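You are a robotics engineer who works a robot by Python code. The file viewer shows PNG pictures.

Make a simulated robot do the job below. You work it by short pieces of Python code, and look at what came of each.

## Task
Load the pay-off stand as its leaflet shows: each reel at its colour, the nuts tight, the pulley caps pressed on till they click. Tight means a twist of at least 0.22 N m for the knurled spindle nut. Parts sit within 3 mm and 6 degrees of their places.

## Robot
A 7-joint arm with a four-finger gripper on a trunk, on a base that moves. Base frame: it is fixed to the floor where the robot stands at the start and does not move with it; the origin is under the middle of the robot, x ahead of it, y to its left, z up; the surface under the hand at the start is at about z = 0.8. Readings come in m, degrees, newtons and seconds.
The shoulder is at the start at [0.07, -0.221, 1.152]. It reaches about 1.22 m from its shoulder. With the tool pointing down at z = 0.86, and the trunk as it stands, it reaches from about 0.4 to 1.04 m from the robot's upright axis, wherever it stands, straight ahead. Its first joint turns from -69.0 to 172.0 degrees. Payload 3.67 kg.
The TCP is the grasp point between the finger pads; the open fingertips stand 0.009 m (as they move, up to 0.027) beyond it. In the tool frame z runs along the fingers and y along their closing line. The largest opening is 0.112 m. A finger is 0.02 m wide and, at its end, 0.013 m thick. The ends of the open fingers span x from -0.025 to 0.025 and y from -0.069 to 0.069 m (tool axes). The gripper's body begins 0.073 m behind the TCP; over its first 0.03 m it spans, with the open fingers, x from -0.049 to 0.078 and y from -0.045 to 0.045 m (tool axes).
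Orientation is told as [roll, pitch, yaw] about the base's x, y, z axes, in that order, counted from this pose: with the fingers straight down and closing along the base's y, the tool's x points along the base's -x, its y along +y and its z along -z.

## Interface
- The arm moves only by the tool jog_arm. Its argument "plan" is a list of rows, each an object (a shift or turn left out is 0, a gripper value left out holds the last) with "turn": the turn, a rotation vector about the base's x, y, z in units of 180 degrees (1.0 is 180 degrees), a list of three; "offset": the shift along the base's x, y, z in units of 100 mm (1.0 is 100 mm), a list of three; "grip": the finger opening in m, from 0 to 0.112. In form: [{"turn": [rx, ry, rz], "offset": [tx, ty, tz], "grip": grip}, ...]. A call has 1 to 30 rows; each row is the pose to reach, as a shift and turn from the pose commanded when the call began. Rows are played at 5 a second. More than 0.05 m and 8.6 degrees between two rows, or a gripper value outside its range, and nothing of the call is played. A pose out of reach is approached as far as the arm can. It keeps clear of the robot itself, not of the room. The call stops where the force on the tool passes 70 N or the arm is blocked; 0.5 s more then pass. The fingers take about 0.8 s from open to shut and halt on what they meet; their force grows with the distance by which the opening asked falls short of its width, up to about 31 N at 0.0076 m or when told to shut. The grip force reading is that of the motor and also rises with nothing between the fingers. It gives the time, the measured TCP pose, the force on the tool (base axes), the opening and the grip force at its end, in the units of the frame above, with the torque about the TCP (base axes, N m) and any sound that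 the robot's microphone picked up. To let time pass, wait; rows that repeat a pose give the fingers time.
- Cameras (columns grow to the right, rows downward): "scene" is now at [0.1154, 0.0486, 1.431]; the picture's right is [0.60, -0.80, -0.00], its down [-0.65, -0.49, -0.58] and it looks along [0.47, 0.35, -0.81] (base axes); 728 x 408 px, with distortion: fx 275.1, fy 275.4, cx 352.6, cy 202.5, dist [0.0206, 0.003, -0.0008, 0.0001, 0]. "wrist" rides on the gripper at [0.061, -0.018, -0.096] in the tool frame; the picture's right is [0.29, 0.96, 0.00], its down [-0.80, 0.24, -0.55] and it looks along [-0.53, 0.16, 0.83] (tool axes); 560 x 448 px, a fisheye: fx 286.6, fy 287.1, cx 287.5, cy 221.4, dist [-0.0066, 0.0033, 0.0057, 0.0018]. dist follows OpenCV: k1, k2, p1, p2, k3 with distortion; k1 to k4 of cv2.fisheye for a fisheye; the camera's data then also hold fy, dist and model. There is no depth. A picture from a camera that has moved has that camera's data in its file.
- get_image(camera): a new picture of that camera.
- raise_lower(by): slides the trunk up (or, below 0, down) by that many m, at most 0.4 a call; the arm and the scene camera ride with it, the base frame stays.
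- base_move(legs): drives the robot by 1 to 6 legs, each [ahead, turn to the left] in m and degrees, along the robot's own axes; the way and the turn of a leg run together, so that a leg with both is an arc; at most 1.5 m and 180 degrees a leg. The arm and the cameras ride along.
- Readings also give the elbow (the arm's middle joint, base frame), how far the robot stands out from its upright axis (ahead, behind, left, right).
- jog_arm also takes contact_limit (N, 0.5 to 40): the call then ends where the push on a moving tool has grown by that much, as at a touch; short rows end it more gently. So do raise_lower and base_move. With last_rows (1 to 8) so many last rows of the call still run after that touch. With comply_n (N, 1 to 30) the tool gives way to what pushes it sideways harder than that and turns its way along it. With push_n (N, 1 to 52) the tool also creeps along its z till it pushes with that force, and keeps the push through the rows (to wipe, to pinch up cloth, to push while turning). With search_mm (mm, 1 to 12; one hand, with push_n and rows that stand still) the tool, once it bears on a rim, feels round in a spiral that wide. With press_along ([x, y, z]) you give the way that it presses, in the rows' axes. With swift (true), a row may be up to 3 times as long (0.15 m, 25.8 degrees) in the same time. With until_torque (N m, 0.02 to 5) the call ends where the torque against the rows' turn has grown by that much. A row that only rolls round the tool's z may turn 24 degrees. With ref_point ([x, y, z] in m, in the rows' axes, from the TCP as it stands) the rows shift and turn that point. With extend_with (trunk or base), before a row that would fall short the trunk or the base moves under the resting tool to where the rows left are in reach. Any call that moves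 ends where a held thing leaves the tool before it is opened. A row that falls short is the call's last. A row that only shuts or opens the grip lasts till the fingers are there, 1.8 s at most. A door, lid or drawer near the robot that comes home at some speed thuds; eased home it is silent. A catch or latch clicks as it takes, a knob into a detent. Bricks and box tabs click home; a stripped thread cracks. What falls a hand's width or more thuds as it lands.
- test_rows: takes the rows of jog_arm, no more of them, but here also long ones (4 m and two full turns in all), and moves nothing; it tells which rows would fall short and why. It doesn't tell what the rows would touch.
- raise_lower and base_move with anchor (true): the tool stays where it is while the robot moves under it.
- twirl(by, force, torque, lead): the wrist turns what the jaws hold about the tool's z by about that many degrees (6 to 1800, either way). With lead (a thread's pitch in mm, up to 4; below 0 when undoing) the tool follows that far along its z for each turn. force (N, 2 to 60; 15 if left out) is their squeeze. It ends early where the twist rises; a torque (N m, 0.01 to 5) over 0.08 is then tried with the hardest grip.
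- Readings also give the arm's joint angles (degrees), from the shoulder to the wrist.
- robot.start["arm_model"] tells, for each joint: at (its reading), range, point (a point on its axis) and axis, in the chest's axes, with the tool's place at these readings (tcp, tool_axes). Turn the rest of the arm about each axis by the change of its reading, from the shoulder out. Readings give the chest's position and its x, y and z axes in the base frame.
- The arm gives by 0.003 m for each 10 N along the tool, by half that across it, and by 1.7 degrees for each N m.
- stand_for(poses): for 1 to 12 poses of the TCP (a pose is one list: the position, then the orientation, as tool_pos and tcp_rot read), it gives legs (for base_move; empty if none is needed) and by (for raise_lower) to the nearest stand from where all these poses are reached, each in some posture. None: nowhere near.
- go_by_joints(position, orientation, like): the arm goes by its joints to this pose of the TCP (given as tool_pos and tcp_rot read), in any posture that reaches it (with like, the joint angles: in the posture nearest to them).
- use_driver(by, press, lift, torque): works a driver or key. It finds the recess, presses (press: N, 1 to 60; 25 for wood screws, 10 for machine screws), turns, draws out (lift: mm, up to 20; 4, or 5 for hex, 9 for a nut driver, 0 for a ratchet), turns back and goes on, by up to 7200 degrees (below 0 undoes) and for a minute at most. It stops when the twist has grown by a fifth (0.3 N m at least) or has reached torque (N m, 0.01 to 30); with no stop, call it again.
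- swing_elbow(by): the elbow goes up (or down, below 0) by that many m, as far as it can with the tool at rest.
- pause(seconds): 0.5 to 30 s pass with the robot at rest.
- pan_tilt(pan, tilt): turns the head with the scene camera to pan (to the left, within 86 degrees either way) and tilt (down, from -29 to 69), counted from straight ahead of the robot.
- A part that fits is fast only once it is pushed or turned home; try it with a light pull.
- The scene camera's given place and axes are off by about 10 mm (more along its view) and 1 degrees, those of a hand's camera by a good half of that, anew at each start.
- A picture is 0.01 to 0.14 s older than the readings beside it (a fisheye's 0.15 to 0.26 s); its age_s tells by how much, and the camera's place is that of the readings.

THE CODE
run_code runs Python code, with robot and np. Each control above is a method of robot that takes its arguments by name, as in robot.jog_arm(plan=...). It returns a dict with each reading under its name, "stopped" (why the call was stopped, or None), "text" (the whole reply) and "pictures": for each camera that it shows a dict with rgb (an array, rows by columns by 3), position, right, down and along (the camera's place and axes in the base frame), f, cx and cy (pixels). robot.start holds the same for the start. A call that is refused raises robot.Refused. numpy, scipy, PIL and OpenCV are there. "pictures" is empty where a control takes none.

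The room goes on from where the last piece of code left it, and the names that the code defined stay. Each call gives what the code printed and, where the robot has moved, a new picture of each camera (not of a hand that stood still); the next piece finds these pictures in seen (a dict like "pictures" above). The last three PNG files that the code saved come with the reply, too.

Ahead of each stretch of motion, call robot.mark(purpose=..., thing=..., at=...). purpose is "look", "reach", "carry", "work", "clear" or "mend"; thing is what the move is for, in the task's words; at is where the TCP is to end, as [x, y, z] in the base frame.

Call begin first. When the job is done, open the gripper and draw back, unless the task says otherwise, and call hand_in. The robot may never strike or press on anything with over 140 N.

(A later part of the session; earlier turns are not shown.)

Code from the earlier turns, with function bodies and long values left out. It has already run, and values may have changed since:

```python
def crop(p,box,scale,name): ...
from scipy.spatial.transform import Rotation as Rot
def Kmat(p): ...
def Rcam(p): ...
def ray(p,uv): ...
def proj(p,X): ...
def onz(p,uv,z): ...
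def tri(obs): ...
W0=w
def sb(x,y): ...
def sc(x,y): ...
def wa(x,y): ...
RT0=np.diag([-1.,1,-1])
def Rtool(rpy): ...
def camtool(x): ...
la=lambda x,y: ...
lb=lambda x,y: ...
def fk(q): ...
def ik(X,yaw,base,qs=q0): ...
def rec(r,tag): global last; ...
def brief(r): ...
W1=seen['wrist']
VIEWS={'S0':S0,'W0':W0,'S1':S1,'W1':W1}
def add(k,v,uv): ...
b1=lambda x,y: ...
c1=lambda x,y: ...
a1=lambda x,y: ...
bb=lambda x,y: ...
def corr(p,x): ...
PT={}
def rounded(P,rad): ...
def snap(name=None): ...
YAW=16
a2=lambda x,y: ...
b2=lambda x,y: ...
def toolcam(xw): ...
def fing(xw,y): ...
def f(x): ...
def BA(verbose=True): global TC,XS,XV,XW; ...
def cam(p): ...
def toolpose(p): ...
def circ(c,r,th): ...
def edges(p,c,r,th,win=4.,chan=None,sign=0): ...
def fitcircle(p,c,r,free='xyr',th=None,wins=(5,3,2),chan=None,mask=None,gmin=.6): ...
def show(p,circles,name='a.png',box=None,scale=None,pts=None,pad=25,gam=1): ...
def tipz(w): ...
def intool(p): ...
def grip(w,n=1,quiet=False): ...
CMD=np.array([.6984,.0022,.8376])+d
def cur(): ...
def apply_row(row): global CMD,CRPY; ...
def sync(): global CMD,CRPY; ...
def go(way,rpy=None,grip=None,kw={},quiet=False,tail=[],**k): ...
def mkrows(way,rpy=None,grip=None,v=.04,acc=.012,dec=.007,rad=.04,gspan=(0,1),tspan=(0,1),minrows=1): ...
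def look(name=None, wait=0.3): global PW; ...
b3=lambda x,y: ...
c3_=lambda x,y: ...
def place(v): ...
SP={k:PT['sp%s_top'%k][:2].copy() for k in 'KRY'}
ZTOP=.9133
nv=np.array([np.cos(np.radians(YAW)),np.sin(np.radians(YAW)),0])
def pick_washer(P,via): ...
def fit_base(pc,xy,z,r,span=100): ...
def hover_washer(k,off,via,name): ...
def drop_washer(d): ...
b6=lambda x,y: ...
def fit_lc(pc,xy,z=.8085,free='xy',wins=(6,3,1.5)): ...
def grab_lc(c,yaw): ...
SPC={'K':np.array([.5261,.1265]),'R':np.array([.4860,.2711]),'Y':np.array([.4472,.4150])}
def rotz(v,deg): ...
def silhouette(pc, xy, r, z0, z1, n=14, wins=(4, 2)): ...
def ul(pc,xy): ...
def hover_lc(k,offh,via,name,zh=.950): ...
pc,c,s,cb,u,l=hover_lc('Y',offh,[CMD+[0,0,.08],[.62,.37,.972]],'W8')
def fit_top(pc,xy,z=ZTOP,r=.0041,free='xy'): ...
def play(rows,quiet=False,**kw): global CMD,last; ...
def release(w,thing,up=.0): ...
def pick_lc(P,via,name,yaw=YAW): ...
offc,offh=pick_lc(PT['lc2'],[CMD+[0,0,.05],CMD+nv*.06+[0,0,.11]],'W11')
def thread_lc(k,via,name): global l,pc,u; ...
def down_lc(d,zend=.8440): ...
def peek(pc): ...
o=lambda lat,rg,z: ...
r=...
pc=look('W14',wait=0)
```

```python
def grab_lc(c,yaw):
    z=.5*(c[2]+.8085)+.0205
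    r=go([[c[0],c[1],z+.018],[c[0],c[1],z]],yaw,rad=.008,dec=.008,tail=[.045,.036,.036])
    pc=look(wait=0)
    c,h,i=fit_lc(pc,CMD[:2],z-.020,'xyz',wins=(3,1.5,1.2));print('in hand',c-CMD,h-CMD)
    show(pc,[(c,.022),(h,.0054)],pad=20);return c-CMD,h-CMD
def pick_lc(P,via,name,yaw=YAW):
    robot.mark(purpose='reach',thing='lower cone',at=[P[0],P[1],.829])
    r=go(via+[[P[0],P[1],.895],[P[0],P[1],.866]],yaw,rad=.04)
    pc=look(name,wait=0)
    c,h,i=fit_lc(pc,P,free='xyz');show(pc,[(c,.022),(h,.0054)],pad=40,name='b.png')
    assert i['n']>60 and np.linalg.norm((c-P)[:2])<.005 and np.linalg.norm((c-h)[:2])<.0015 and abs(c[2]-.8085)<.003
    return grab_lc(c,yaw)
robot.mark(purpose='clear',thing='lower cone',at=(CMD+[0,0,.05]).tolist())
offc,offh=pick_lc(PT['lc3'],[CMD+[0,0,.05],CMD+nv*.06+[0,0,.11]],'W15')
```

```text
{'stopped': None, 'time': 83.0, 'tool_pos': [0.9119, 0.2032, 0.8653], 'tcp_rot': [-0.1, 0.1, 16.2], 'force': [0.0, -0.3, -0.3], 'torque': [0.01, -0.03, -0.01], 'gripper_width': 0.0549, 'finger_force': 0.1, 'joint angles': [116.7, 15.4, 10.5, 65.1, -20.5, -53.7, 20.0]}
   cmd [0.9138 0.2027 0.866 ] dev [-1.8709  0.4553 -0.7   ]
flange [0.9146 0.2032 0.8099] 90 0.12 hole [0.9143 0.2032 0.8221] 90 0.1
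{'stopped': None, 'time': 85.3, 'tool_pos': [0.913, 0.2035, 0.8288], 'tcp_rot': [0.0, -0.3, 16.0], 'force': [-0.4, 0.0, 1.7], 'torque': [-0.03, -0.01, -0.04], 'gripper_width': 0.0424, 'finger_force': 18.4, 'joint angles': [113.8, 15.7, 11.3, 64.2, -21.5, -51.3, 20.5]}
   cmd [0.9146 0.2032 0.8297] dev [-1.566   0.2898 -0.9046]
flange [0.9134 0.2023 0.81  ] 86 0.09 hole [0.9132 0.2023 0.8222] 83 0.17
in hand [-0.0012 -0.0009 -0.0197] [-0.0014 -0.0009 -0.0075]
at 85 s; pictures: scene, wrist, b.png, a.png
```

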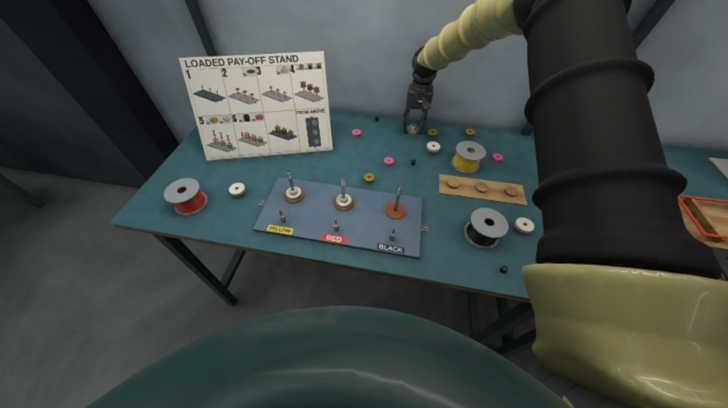

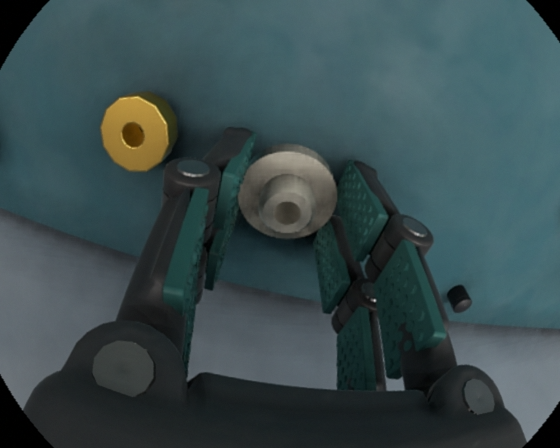

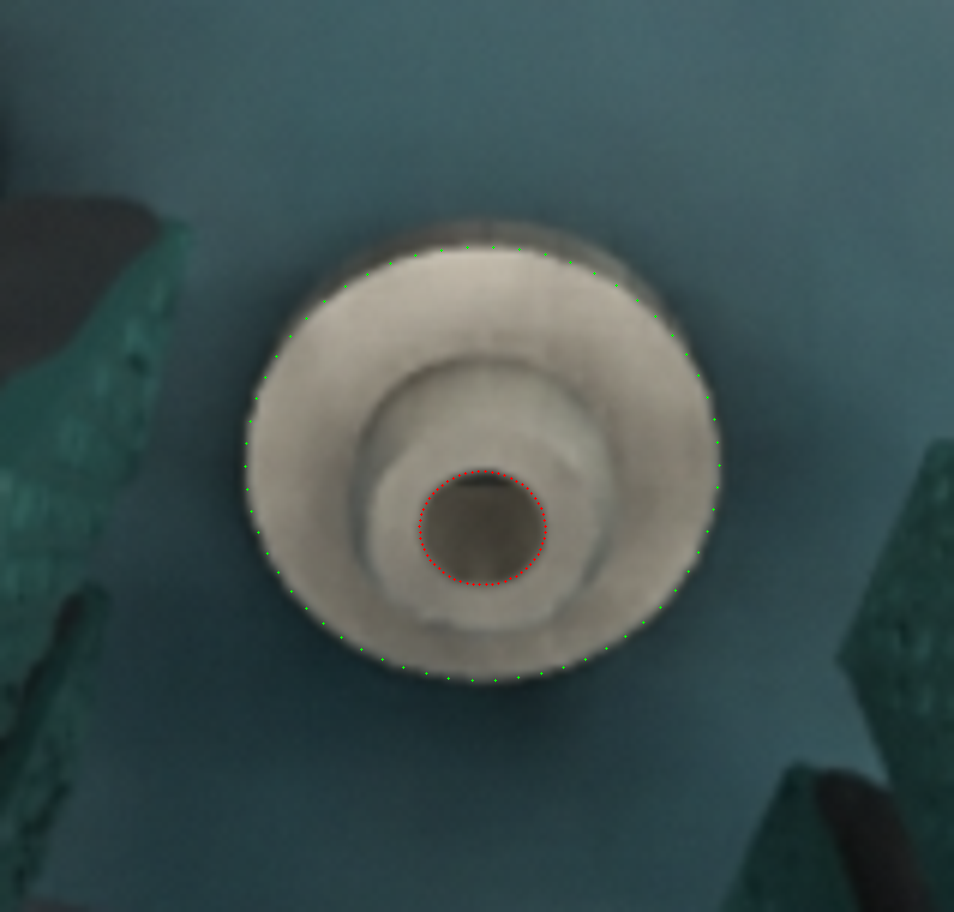

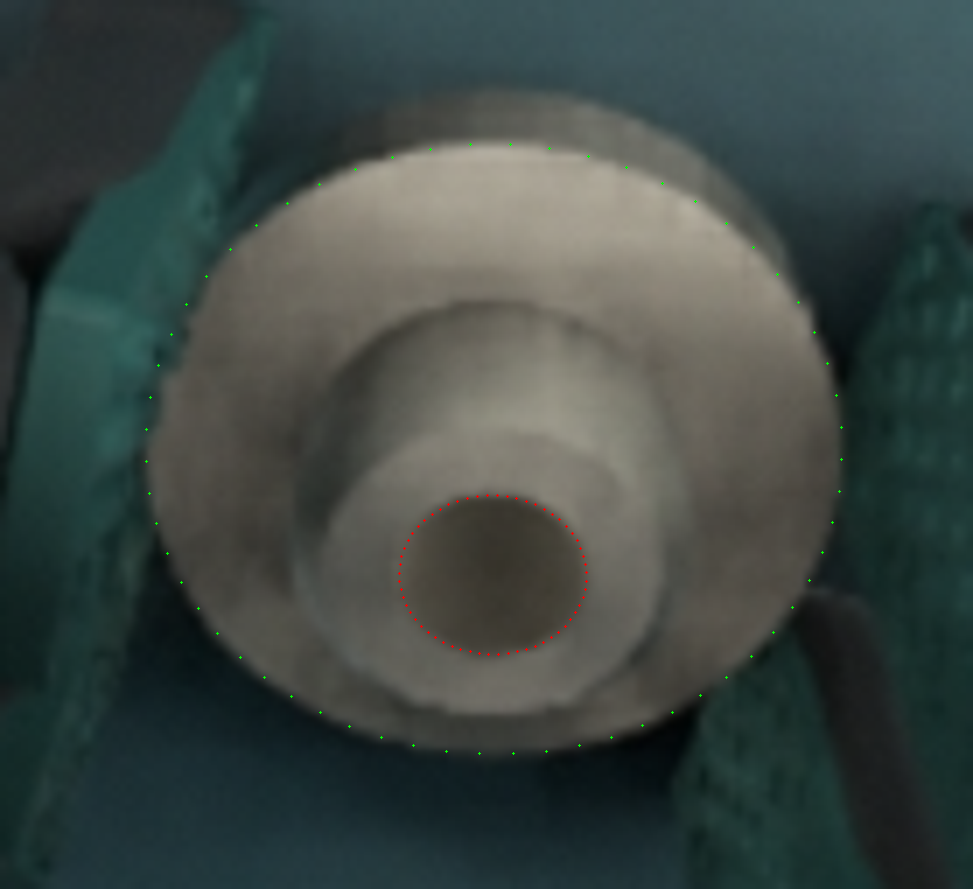

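```python
CMD[2]-=.0008
pc,c,s,cb,u,l=hover_lc('K',offh,[CMD+[0,0,.08],[.70,.16,.972]],'W16',zh=.9213+.009-offc[2])
lat=(s-c[:2])@l+.0003;rg=.5*((cb-c)[:2]@u+(SPC['K']-c[:2])@u)+.0002
lat=np.clip(lat,-.002,.002);rg=np.clip(rg,-.0015,.0015);print('corr',rg,lat)
xy=CMD[:2]+u*rg+l*lat
r=go([[*xy,CMD[2]-.004],[*xy,.908]],v=.01,acc=.005,dec=.01,rad=.003,kw=dict(contact_limit=7))
if r['stopped']:
    pc=look('W17',wait=0);d=peek(pc)
else:
    r=go([[*CMD[:2],.8440]],v=.016,acc=.008,dec=.008,tail=[.055,.055])
```

```text
{'stopped': None, 'time': 89.0, 'tool_pos': [0.5252, 0.1259, 0.9508], 'tcp_rot': [-0.1, -0.1, 16.1], 'force': [0.4, -0.4, 0.3], 'torque': [0.01, -0.02, -0.02], 'gripper_width': 0.0424, 'finger_force': 18.5, 'joint angles': [151.6, 6.7, 7.1, 127.9, -21.8, -25.9, 39.7]}
   cmd [0.5275 0.1274 0.95  ] dev [-2.2553 -1.473   0.7574]
[-0.0017 -0.0014 -0.0002] [-0.0547 -0.0474 16.1575]
flange [0.5263 0.1265 0.9301] 39 0.19 hole [0.5262 0.1265 0.9423] 90 0.15
in hand [-0.0012 -0.0009 -0.0199] [-0.0013 -0.0009 -0.0077]
sil r 0.004772124863117678 [0.0004 0.0005] lateral(spindle-cone) mm -0.45235423153119875 foot range/lat 0.3551020732973613 -0.17479825473535537 27 prior range/lat -0.13822595318075187 0.0626627192725287
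corr 0.00030843806005830476 -0.00015235423153119878
{'stopped': None, 'time': 91.1, 'tool_pos': [0.5266, 0.1263, 0.9081], 'tcp_rot': [-0.1, -0.1, 16.1], 'force': [0.0, -0.1, -1.5], 'torque': [0.0, -0.02, -0.02], 'gripper_width': 0.0424, 'finger_force': 18.3, 'joint angles': [146.9, 5.1, 6.1, 127.8, -22.1, -20.8, 39.9]}
   cmd [0.5278 0.1274 0.908 ] dev [-1.1981 -1.101   0.1   ]
{'stopped': None, 'time': 93.0, 'tool_pos': [0.529, 0.1279, 0.8441], 'tcp_rot': [-0.1, 0.0, 16.1], 'force': [-1.0, -0.1, 0.1], 'torque': [0.0, 0.0, -0.01], 'gripper_width': 0.0551, 'finger_force': 0.0, 'joint angles': [139.6, 2.8, 4.7, 126.7, -22.2, -14.1, 40.1]}
   cmd [0.5278 0.1274 0.844 ] dev [1.2019 0.499  0.1   ]
at 93 s; pictures: scene, wrist, a.png
```

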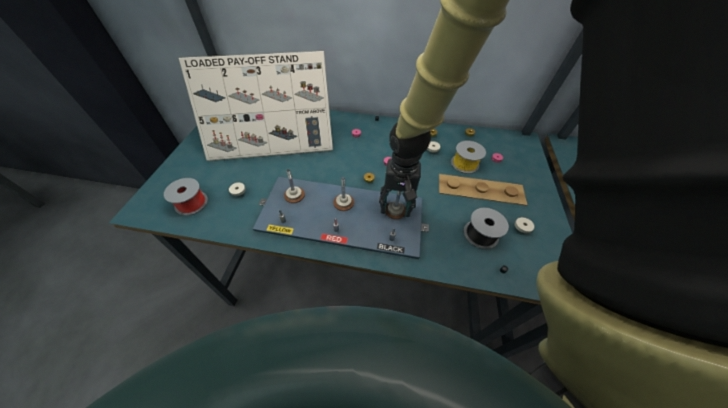

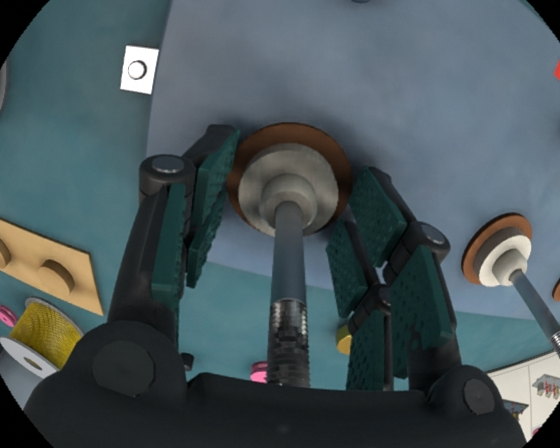

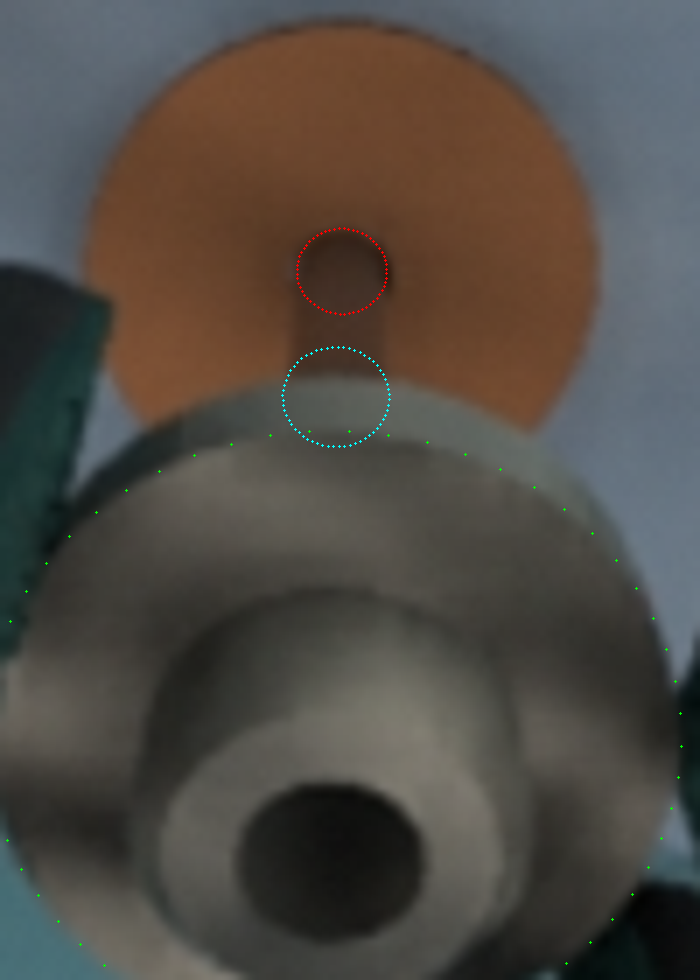

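```python
pc=look('W18',wait=0)
cK,_,i=fitcircle(pc,[*SPC['K'],.8217],.022,free='xyz',wins=(4,2,1.5),chan=[.577]*3);print('cone K flange',cK,i['n'])
cR,_,i=fitcircle(pc,[*SPC['R'],.8217],.022,free='xyz',wins=(4,2,1.5),chan=[.577]*3);print('cone R flange',cR,i['n'])
q0_=corr(W0,XW+XV['W0'])
for k in('reelK','reelY'):
    c,rr,i=fitcircle(q0_,PT[k],.045,wins=(5,2,1.5),chan=[.577]*3);b,rb,j=fitcircle(q0_,PT[k],.0125,wins=(3,1.5),chan=[-.577]*3);print(k,c,rr,i['n'],b,rb,j['n'])
q1_=corr(W1,XW+XV['W1']);c,rr,i=fitcircle(q1_,PT['reelR'],.045,wins=(5,2,1.5),chan=[.577]*3);print(c,rr,i['n'])
q3=corr(VIEWS['W3'],XW+XV['W3']);X=PT['reelK']
show(q3,[(X,.045),([*X[:2],.8025],.045),([*X[:2],.8025],.038)],box=(0,0,120,130))
for X,yaw in [([*PT['reelK'][:2],.864],16),([*PT['reelK'][:2],1.0],16),([*PT['reelR'][:2],.864],36),([*PT['reelR'][:2],1.0],36),([*PT['reelR'][:2],.864],16)]:
    print(X,robot.test_rows(plan=[{'offset':[0,0,1.0]},{'offset':((np.array(X)-CMD)*10).tolist(),'turn':[0,0,(yaw-16)/180]}])['text'])
```

```text
cone K flange [0.5257 0.1265 0.8247] 72
cone R flange [0.4858 0.2702 0.8249] 72
reelK [ 0.5617 -0.1084  0.8582] 0.045075082319393535 90 [ 0.5616 -0.1084  0.8582] 0.01230179920390232 90
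reelY [ 0.819  -0.0105  0.8584] 0.045208203112221554 90 [ 0.819  -0.0104  0.8584] 0.012337088849034427 90
[0.2964 0.6721 0.8583] 0.045185624409436236 90
[np.float64(0.5614123019438627), np.float64(-0.10826644098269587), 0.864] every row is in reach
[np.float64(0.5614123019438627), np.float64(-0.10826644098269587), 1.0] every row is in reach
[np.float64(0.2963249083696769), np.float64(0.6721896976729199), 0.864] every row is in reach
[np.float64(0.2963249083696769), np.float64(0.6721896976729199), 1.0] every row is in reach
[np.float64(0.2963249083696769), np.float64(0.6721896976729199), 0.864] every row is in reach
at 93 s; pictures: scene, wrist, a.png
```

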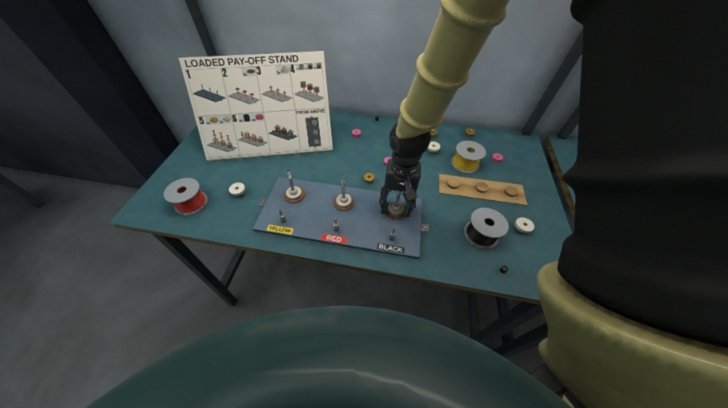

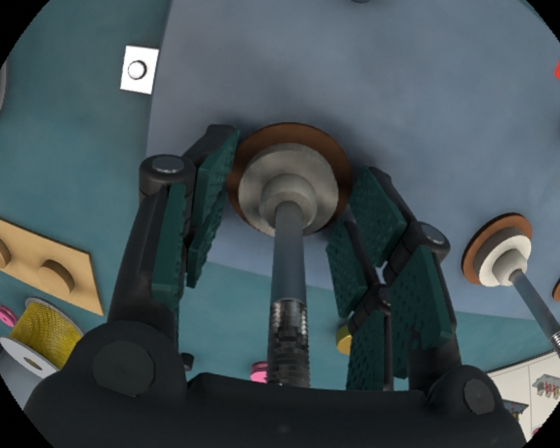

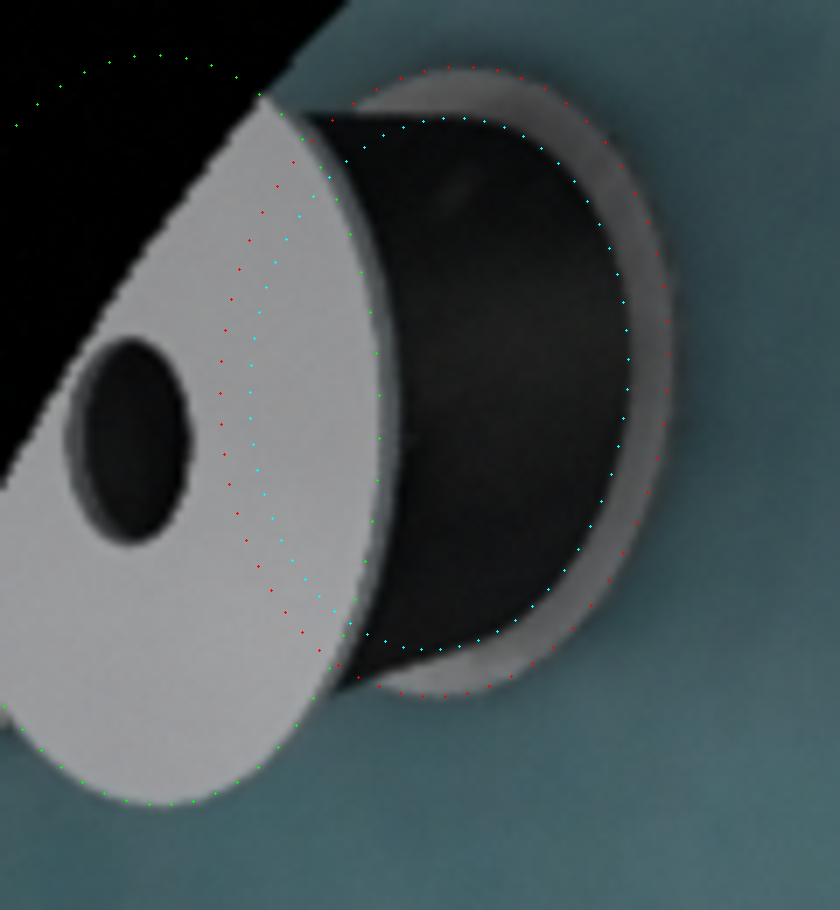

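```python
X=cR
show(pc,[([*X[:2],.8249],.022),([*X[:2],.8149],.022),([*X[:2],.8149],.030),([*X[:2],.8109],.030)],box=(450,205,545,300),name='a.png')
q=cam(VIEWS['W16']);
for k,v in (('R','W16'),('Y','W16'),('Y','W12'),('Y','W14')):
    q=cam(VIEWS[v]);c,_,i=fitcircle(q,[*SP[k],.824],.022,free='xyz',wins=(4,2,1.5),chan=[.577]*3,gmin=3);print(k,v,c,i['n'],i['med'])
```

```text
R W16 [0.4863 0.2689 0.8234] 83 0.07
Y W16 [0.4466 0.4125 0.8238] 75 0.08
Y W12 [0.4477 0.4161 0.8235] 84 0.1
Y W14 [0.4465 0.4155 0.8245] 72 0.07
at 93 s; pictures: a.png
```

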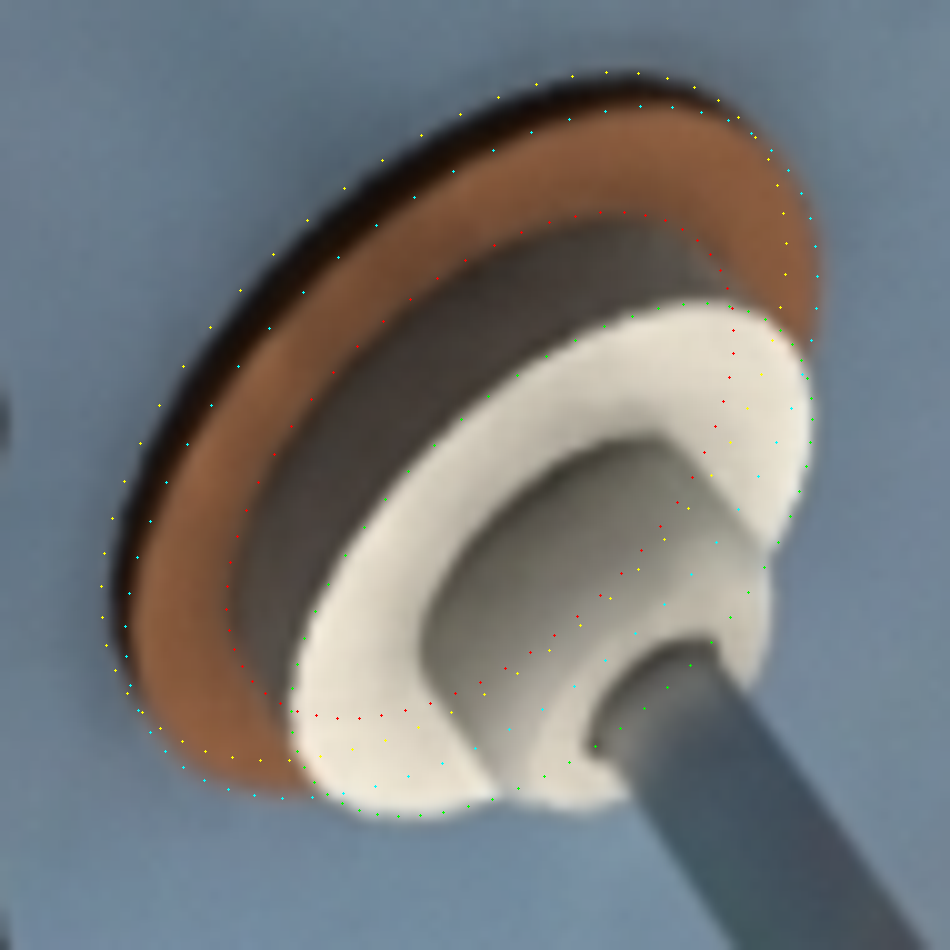

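```python
ZREEL=.8585
def fit_reel(pc,xy,z,free='xyz',wins=(6,3,1.5)):
    b,_,j=fitcircle(pc,[xy[0],xy[1],z],.0123,free='xy',wins=wins,chan=[-.577]*3)
    c,_,i=fitcircle(pc,b,.045,free=free,wins=(4,2,1.5),chan=[.577]*3,gmin=2)
    print('reel',c,i['n'],i['med'],'bore',b,j['n'],j['med']);return c,b,i,j
def pick_reel(P,via,name,thing,yaw=YAW):
    robot.mark(purpose='reach',thing=thing,at=[P[0],P[1],.864])
    r=go(via+[[P[0],P[1],.925],[P[0],P[1],.895]],yaw,grip=.110,gspan=(.3,.75),rad=.04)
    pc=look(name,wait=0)
    c,b,i,j=fit_reel(pc,P,ZREEL);show(pc,[(c,.045),(b,.0123)],name='b.png')
    assert i['n']>40 and np.linalg.norm((c-P)[:2])<.005 and abs(c[2]-ZREEL)<.003
    z=.5*(c[2]+ZREEL)+.005
    r=go([[c[0],c[1],z+.015],[c[0],c[1],z]],yaw,rad=.008,dec=.008,tail=[.094,.078,.078])
    pc=look(name+'g',wait=0)
    c,b,i,j=fit_reel(pc,CMD,CMD[2]-.005);print('in hand',c-CMD)
    show(pc,[(c,.045),(b,.0123)]);return c-CMD
robot.mark(purpose='clear',thing='lower cone',at=(CMD+[0,0,.05]).tolist())
offr=pick_reel(PT['reelK'],[CMD+[0,0,.06],CMD+nv*.025+[0,0,.125],[.558,0.0,.955]],'W19','black reel')
```

```text
{'stopped': None, 'time': 96.3, 'tool_pos': [0.5611, -0.1081, 0.8942], 'tcp_rot': [-0.1, -0.1, 15.9], 'force': [0.1, -0.5, -0.1], 'torque': [0.01, 0.0, 0.02], 'gripper_width': 0.1097, 'finger_force': 0.0, 'joint angles': [153.7, 21.0, -18.3, 134.9, -37.3, -16.2, 27.1]}
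   cmd [ 0.5614 -0.1083  0.895 ] dev [-0.3123  0.1664 -0.8   ]
reel [ 0.5611 -0.1083  0.8591] 72 0.12 bore [ 0.5612 -0.1082  0.8585] 61 0.35
{'stopped': None, 'time': 98.4, 'tool_pos': [0.56, -0.1084, 0.8637], 'tcp_rot': [0.0, 0.0, 15.8], 'force': [-1.5, 0.9, 4.8], 'torque': [0.26, -0.02, 0.03], 'gripper_width': 0.0885, 'finger_force': 31.0, 'joint angles': [149.1, 20.5, -18.3, 134.6, -37.5, -11.9, 27.5]}
   cmd [ 0.5611 -0.1083  0.8638] dev [-1.0871 -0.1314 -0.0976]
reel [ 0.5615 -0.1083  0.8591] 68 0.26 bore [ 0.5614 -0.1081  0.8588] 51 0.51
in hand [ 0.0004 -0.     -0.0047]
at 98 s; pictures: scene, wrist, b.png, a.png
```

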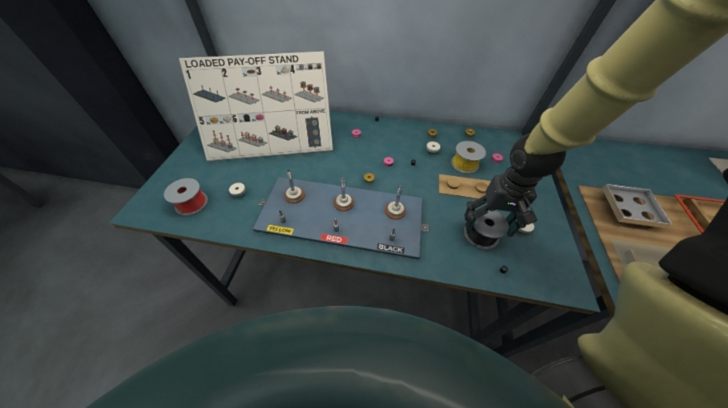

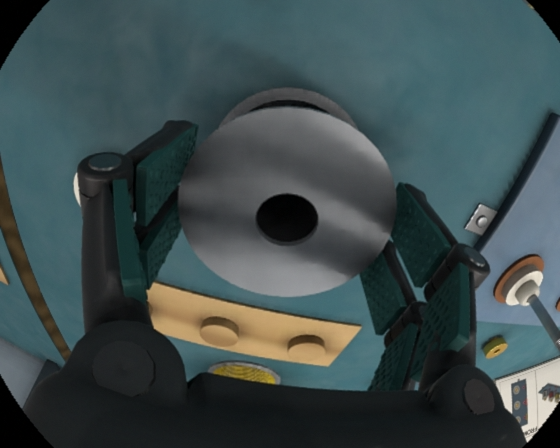

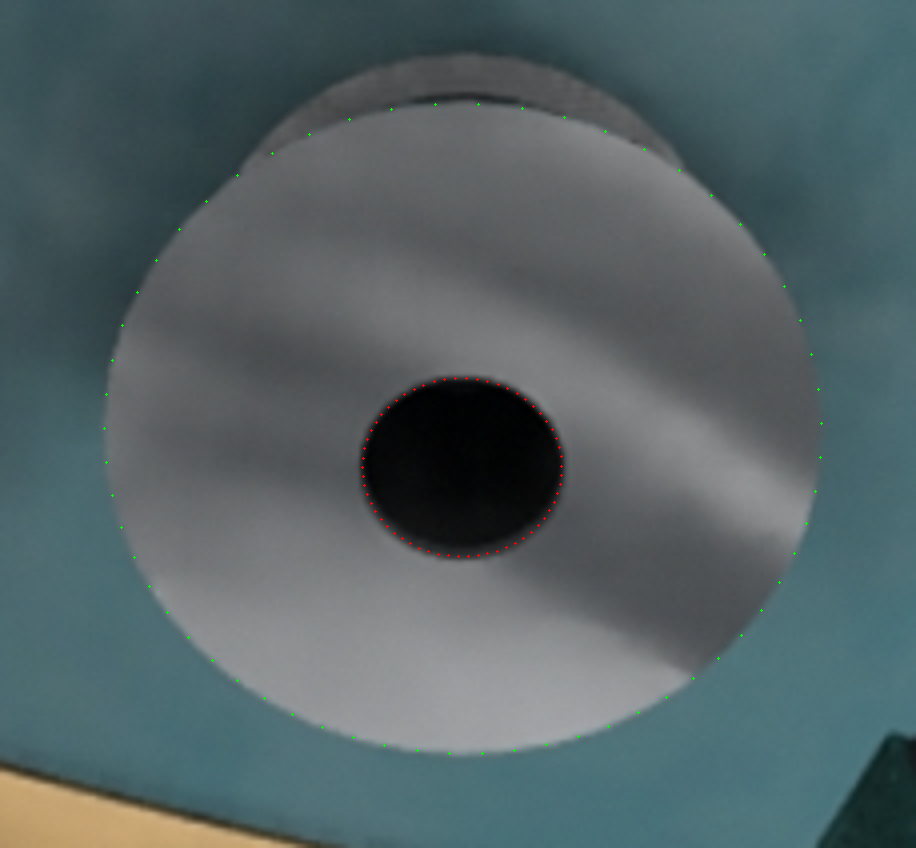

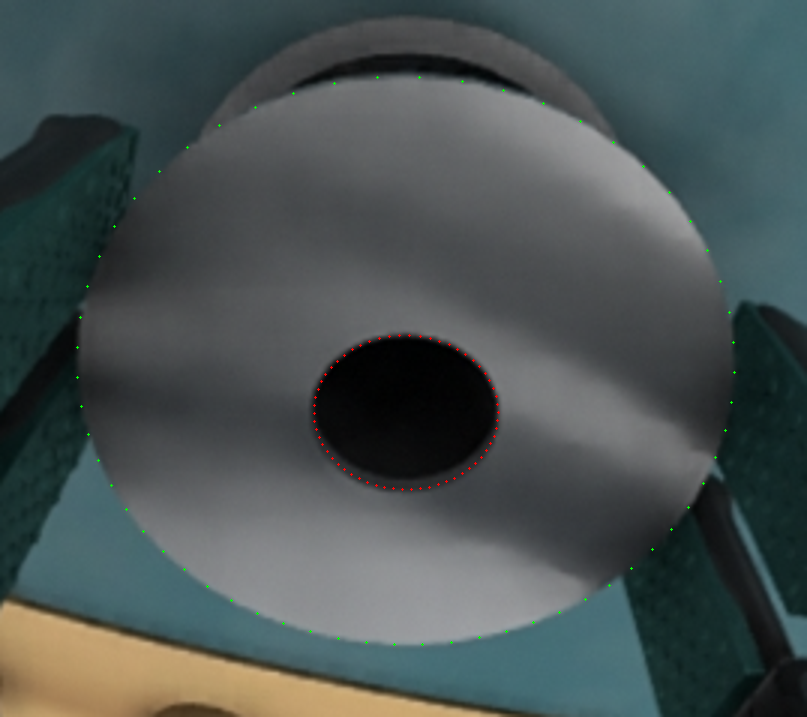

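```python
def carry_reel(k,offr,via,name,thing,yaw=YAW):
    global pc
    robot.mark(purpose='carry',thing=thing,at=[*SPC[k],.8894])
    xy=SPC[k]-offr[:2]
    r=go(via+[[*xy,1.005],[*xy,.908]],yaw,rad=.03,v=.035)
    pc=look(name,wait=0);print(pc['dev'],pc['rpy'])
    c,b,i,j=fit_reel(pc,CMD+offr,CMD[2]+offr[2],wins=(3,1.5));print('in hand',c-CMD)
    t,rt,i=fit_top(pc,SPC[k],z=ZTOP+.001);print('top',t,i['n'],i['med'],(t-c)[:2]*1000)
    show(pc,[(c,.045),(c,.0123),(t,rt),(c-[0,0,.0575],.045)],pad=10);return c,t
c,t=carry_reel('K',offr,[CMD+[0,0,.06],[.553,-.05,1.005]],'W20','black reel')
```

```text
{'stopped': None, 'time': 101.9, 'tool_pos': [0.5262, 0.1245, 0.908], 'tcp_rot': [-0.1, 0.0, 15.9], 'force': [0.1, 1.4, -5.2], 'torque': [0.0, 0.0, 0.0], 'gripper_width': 0.0885, 'finger_force': 31.4, 'joint angles': [146.8, 4.7, 5.9, 127.9, -21.2, -20.5, 39.3]}
   cmd [0.5257 0.1265 0.908 ] dev [ 0.5047 -2.0041  0.    ]
[ 0.0002  0.0002 -0.0009] [-0.0743 -0.0324 16.0925]
reel [0.5262 0.1265 0.9033] 67 0.23 bore [0.5259 0.1264 0.9033] 56 0.39
in hand [ 0.0005 -0.     -0.0047]
top [0.5256 0.1268 0.9143] 80 0.22 [-0.6201  0.3422]
at 102 s; pictures: scene, wrist, a.png
```

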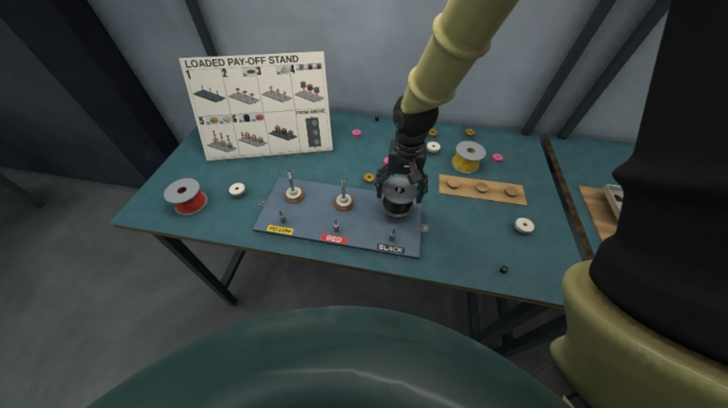

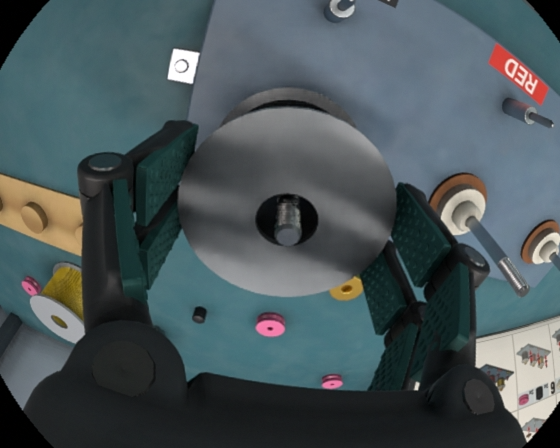

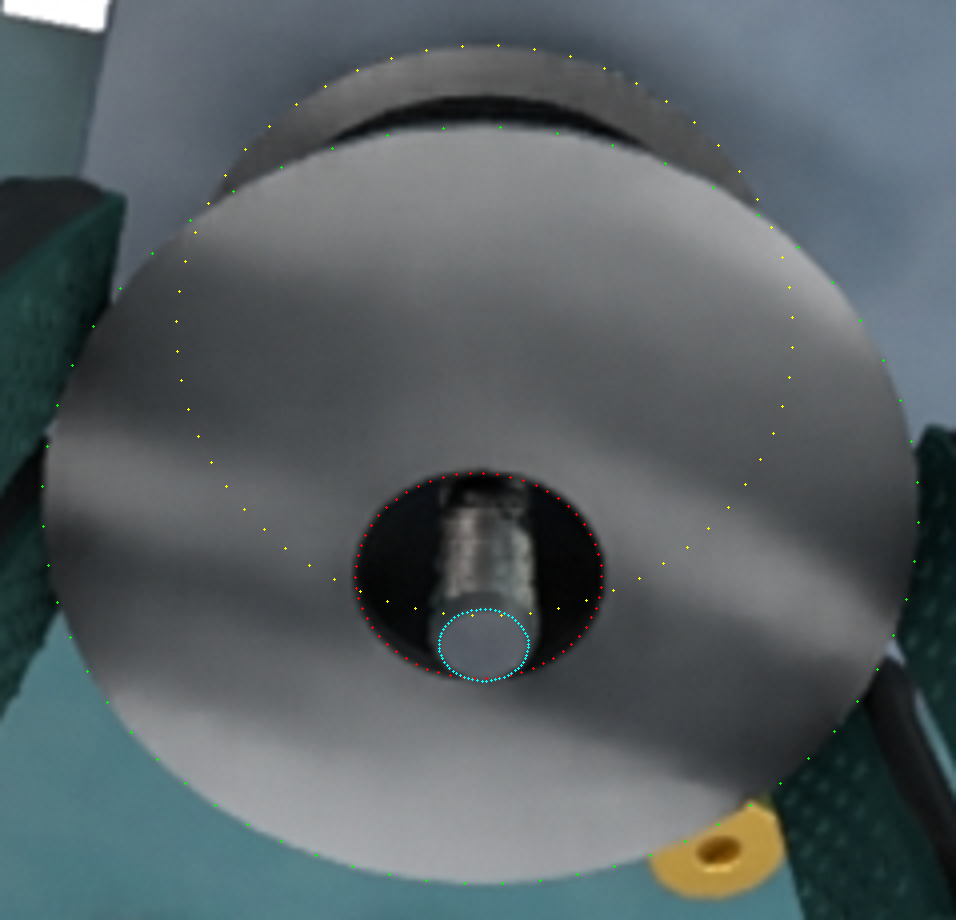

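```python
def seat_reel(d,name):
    global pc
    xy=CMD[:2]+d
    r=go([[*xy,CMD[2]-.004],[*xy,.8865]],v=.005,acc=.005,dec=.005,rad=.003,kw=dict(contact_limit=5))
    pc=look(name,wait=0)
    c,b,i,j=fit_reel(pc,CMD+offr,CMD[2]+offr[2],wins=(3,1.5));print('in hand',c-CMD,'reel top',c[2])
    show(pc,[(c,.045),(c,.0123),(c-[0,0,.0575],.045)],pad=10);return c
c=seat_reel((t-c)[:2]*.6,'W21')
```

```text
{'stopped': "stopped in row 5: the force on the tool changed by as much as was asked; the commanded pose now lies on the row's line, as far along as the tool got", 'time': 103.6, 'tool_pos': [0.5257, 0.1259, 0.8897], 'tcp_rot': [0.0, 0.0, 15.9], 'force': [0.5, 0.2, -4.3], 'torque': [-0.01, 0.01, 0.0], 'gripper_width': 0.0885, 'finger_force': 31.5, 'joint angles': [144.8, 4.0, 5.6, 127.8, -21.2, -18.6, 39.3]}
   cmd [0.5253 0.1267 0.8897] dev [ 0.3767 -0.8094  0.    ]
reel [0.5258 0.1267 0.8849] 72 0.16 bore [0.5256 0.1265 0.885 ] 50 0.42
in hand [ 0.0005  0.     -0.0048] reel top 0.8849217771188468
at 104 s; pictures: scene, wrist, a.png
```

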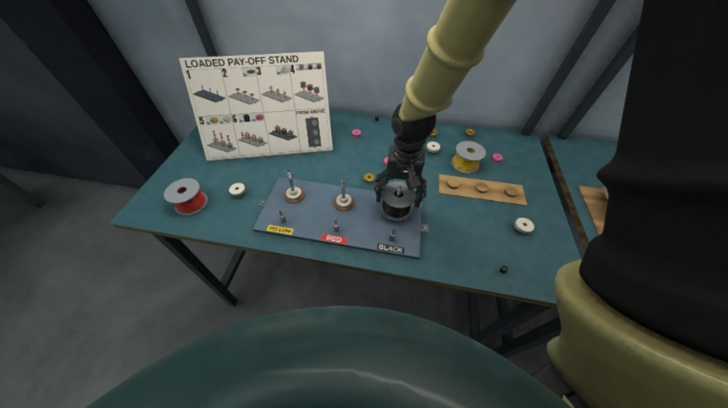

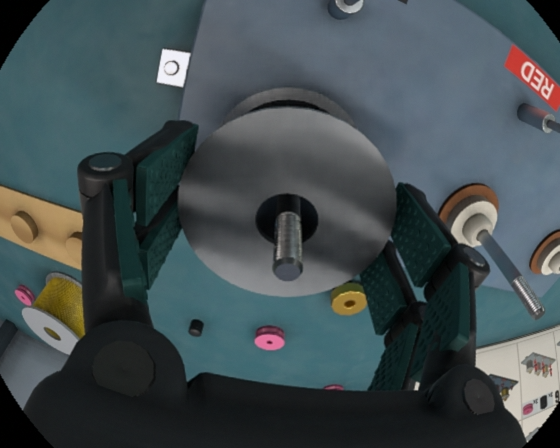

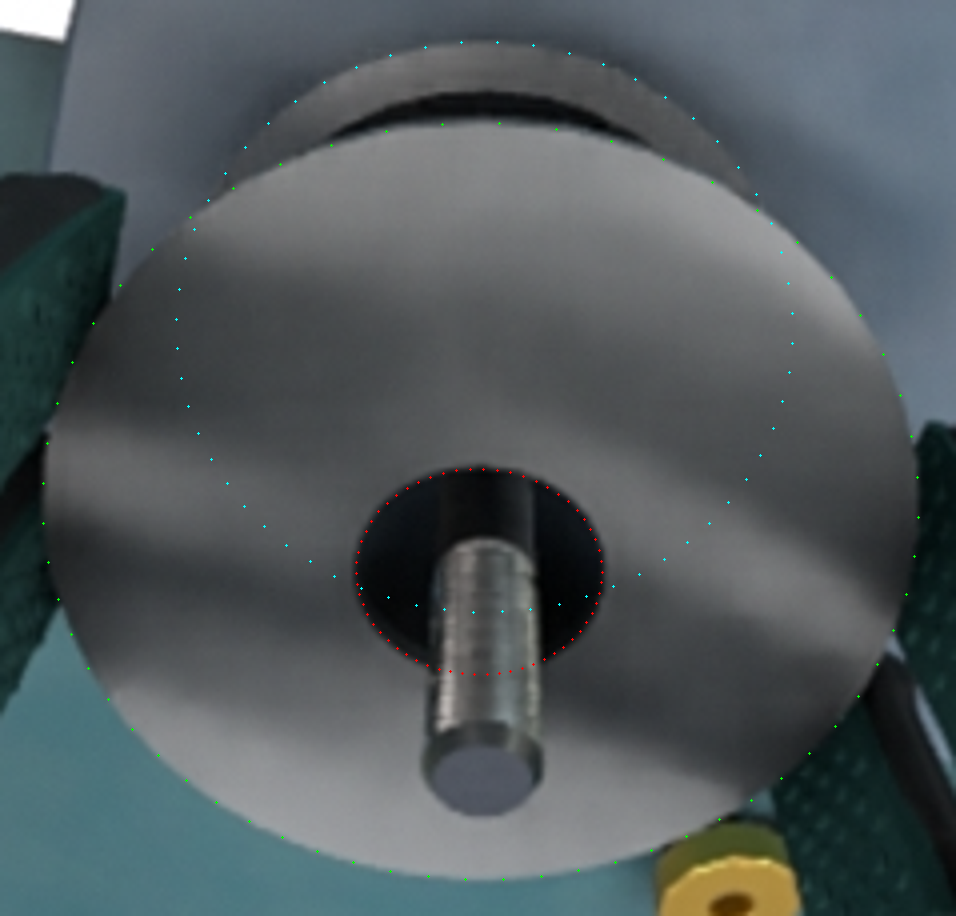

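```python
release(.108,'black reel')
PT['reelY'][:2]=[.8187,-.0106]
offr=pick_reel(PT['reelY'],[CMD+[0,0,.04],CMD+nv*.05+[0,0,.06]],'W22','yellow reel')
```

```text
{'stopped': None, 'time': 107.5, 'tool_pos': [0.8173, -0.0118, 0.8948], 'tcp_rot': [0.0, 0.0, 15.9], 'force': [0.3, 0.0, -1.2], 'torque': [0.02, -0.01, -0.05], 'gripper_width': 0.1079, 'finger_force': 0.0, 'joint angles': [136.6, 26.6, -2.9, 96.4, -27.3, -39.7, 17.5]}
   cmd [ 0.8187 -0.0106  0.895 ] dev [-1.4 -1.2 -0.2]
reel [ 0.8187 -0.0096  0.8601] 69 0.16 bore [ 0.819  -0.0093  0.8585] 43 0.62
{'stopped': None, 'time': 109.7, 'tool_pos': [0.8184, -0.0106, 0.8633], 'tcp_rot': [0.0, 0.0, 15.9], 'force': [1.1, -0.8, 2.8], 'torque': [-0.26, -0.05, 0.04], 'gripper_width': 0.0868, 'finger_force': 26.7, 'joint angles': [133.7, 26.5, -2.7, 95.9, -27.2, -37.4, 17.4]}
   cmd [ 0.8187 -0.0096  0.8643] dev [-0.3421 -0.9937 -1.0226]
reel [ 0.8185 -0.0097  0.8601] 72 0.18 bore [ 0.8187 -0.0096  0.8593] 46 0.55
in hand [-0.0002 -0.     -0.0042]
at 110 s; pictures: scene, wrist, b.png, a.png
```

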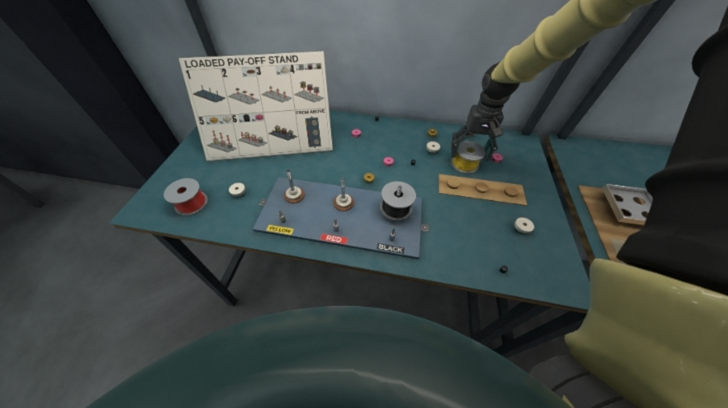

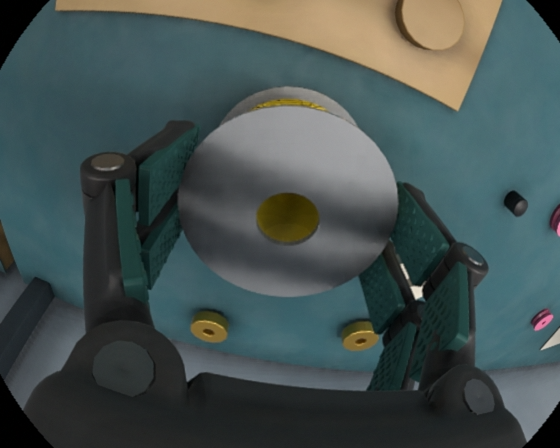

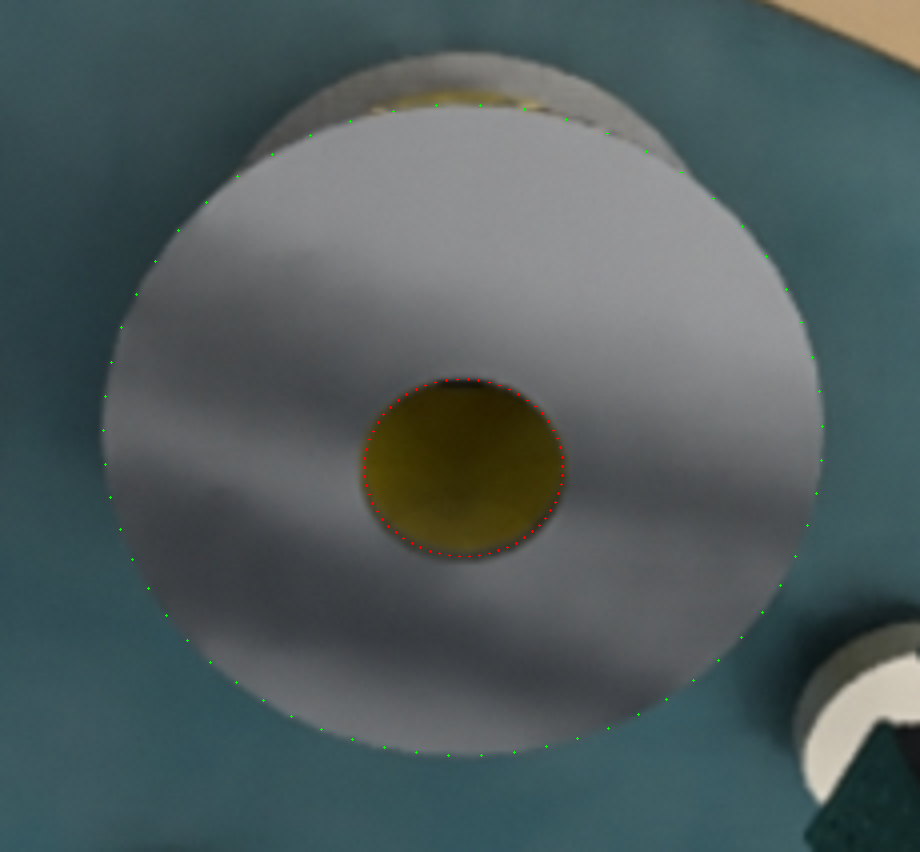

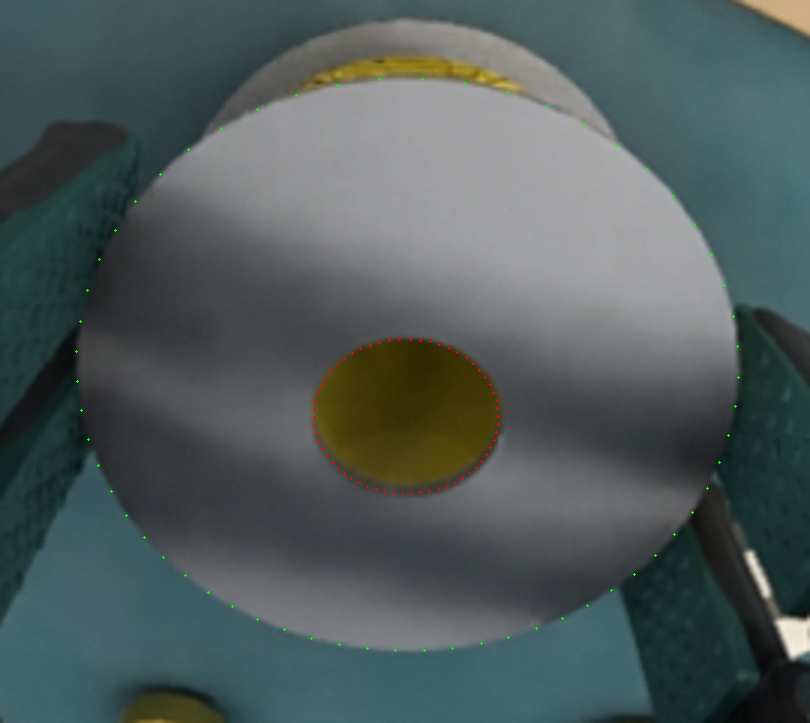

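```python
c,t=carry_reel('Y',offr,[CMD+[0,0,.07],[.62,.23,1.005]],'W23','yellow reel')
assert np.linalg.norm((t-c)[:2])<.0025
c=seat_reel((t-c)[:2]*.6,'W24')
```

```text
{'stopped': None, 'time': 115.0, 'tool_pos': [0.4477, 0.4141, 0.9062], 'tcp_rot': [0.0, 0.0, 15.9], 'force': [-0.6, 0.3, -4.8], 'torque': [0.03, 0.0, 0.03], 'gripper_width': 0.0868, 'finger_force': 26.8, 'joint angles': [139.4, -15.0, 23.4, 104.3, -8.2, -33.4, 50.9]}
   cmd [0.4474 0.415  0.908 ] dev [ 0.2804 -0.9462 -1.8   ]
[-0.0004 -0.0009 -0.0015] [-0.0923  0.1354 15.9552]
reel [0.4472 0.415  0.9037] 74 0.21 bore [0.4471 0.4148 0.9038] 55 0.42
in hand [-0.0002 -0.     -0.0043]
top [0.4457 0.4147 0.9143] 88 0.16 [-1.5837 -0.3138]
{'stopped': "stopped in row 5: the force on the tool changed by as much as was asked; the commanded pose now lies on the row's line, as far along as the tool got", 'time': 116.6, 'tool_pos': [0.4462, 0.4143, 0.8892], 'tcp_rot': [0.0, 0.0, 15.9], 'force': [0.7, -0.2, -4.7], 'torque': [-0.01, -0.01, -0.02], 'gripper_width': 0.0868, 'finger_force': 26.5, 'joint angles': [138.1, -15.8, 22.9, 104.4, -8.1, -31.9, 51.0]}
   cmd [0.4465 0.4149 0.8892] dev [-0.2694 -0.558   0.    ]
reel [0.4463 0.4148 0.8849] 76 0.18 bore [0.446  0.4146 0.885 ] 56 0.42
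in hand [-0.0002 -0.     -0.0043] reel top 0.8849091747101409
at 117 s; pictures: scene, wrist, a.png
```

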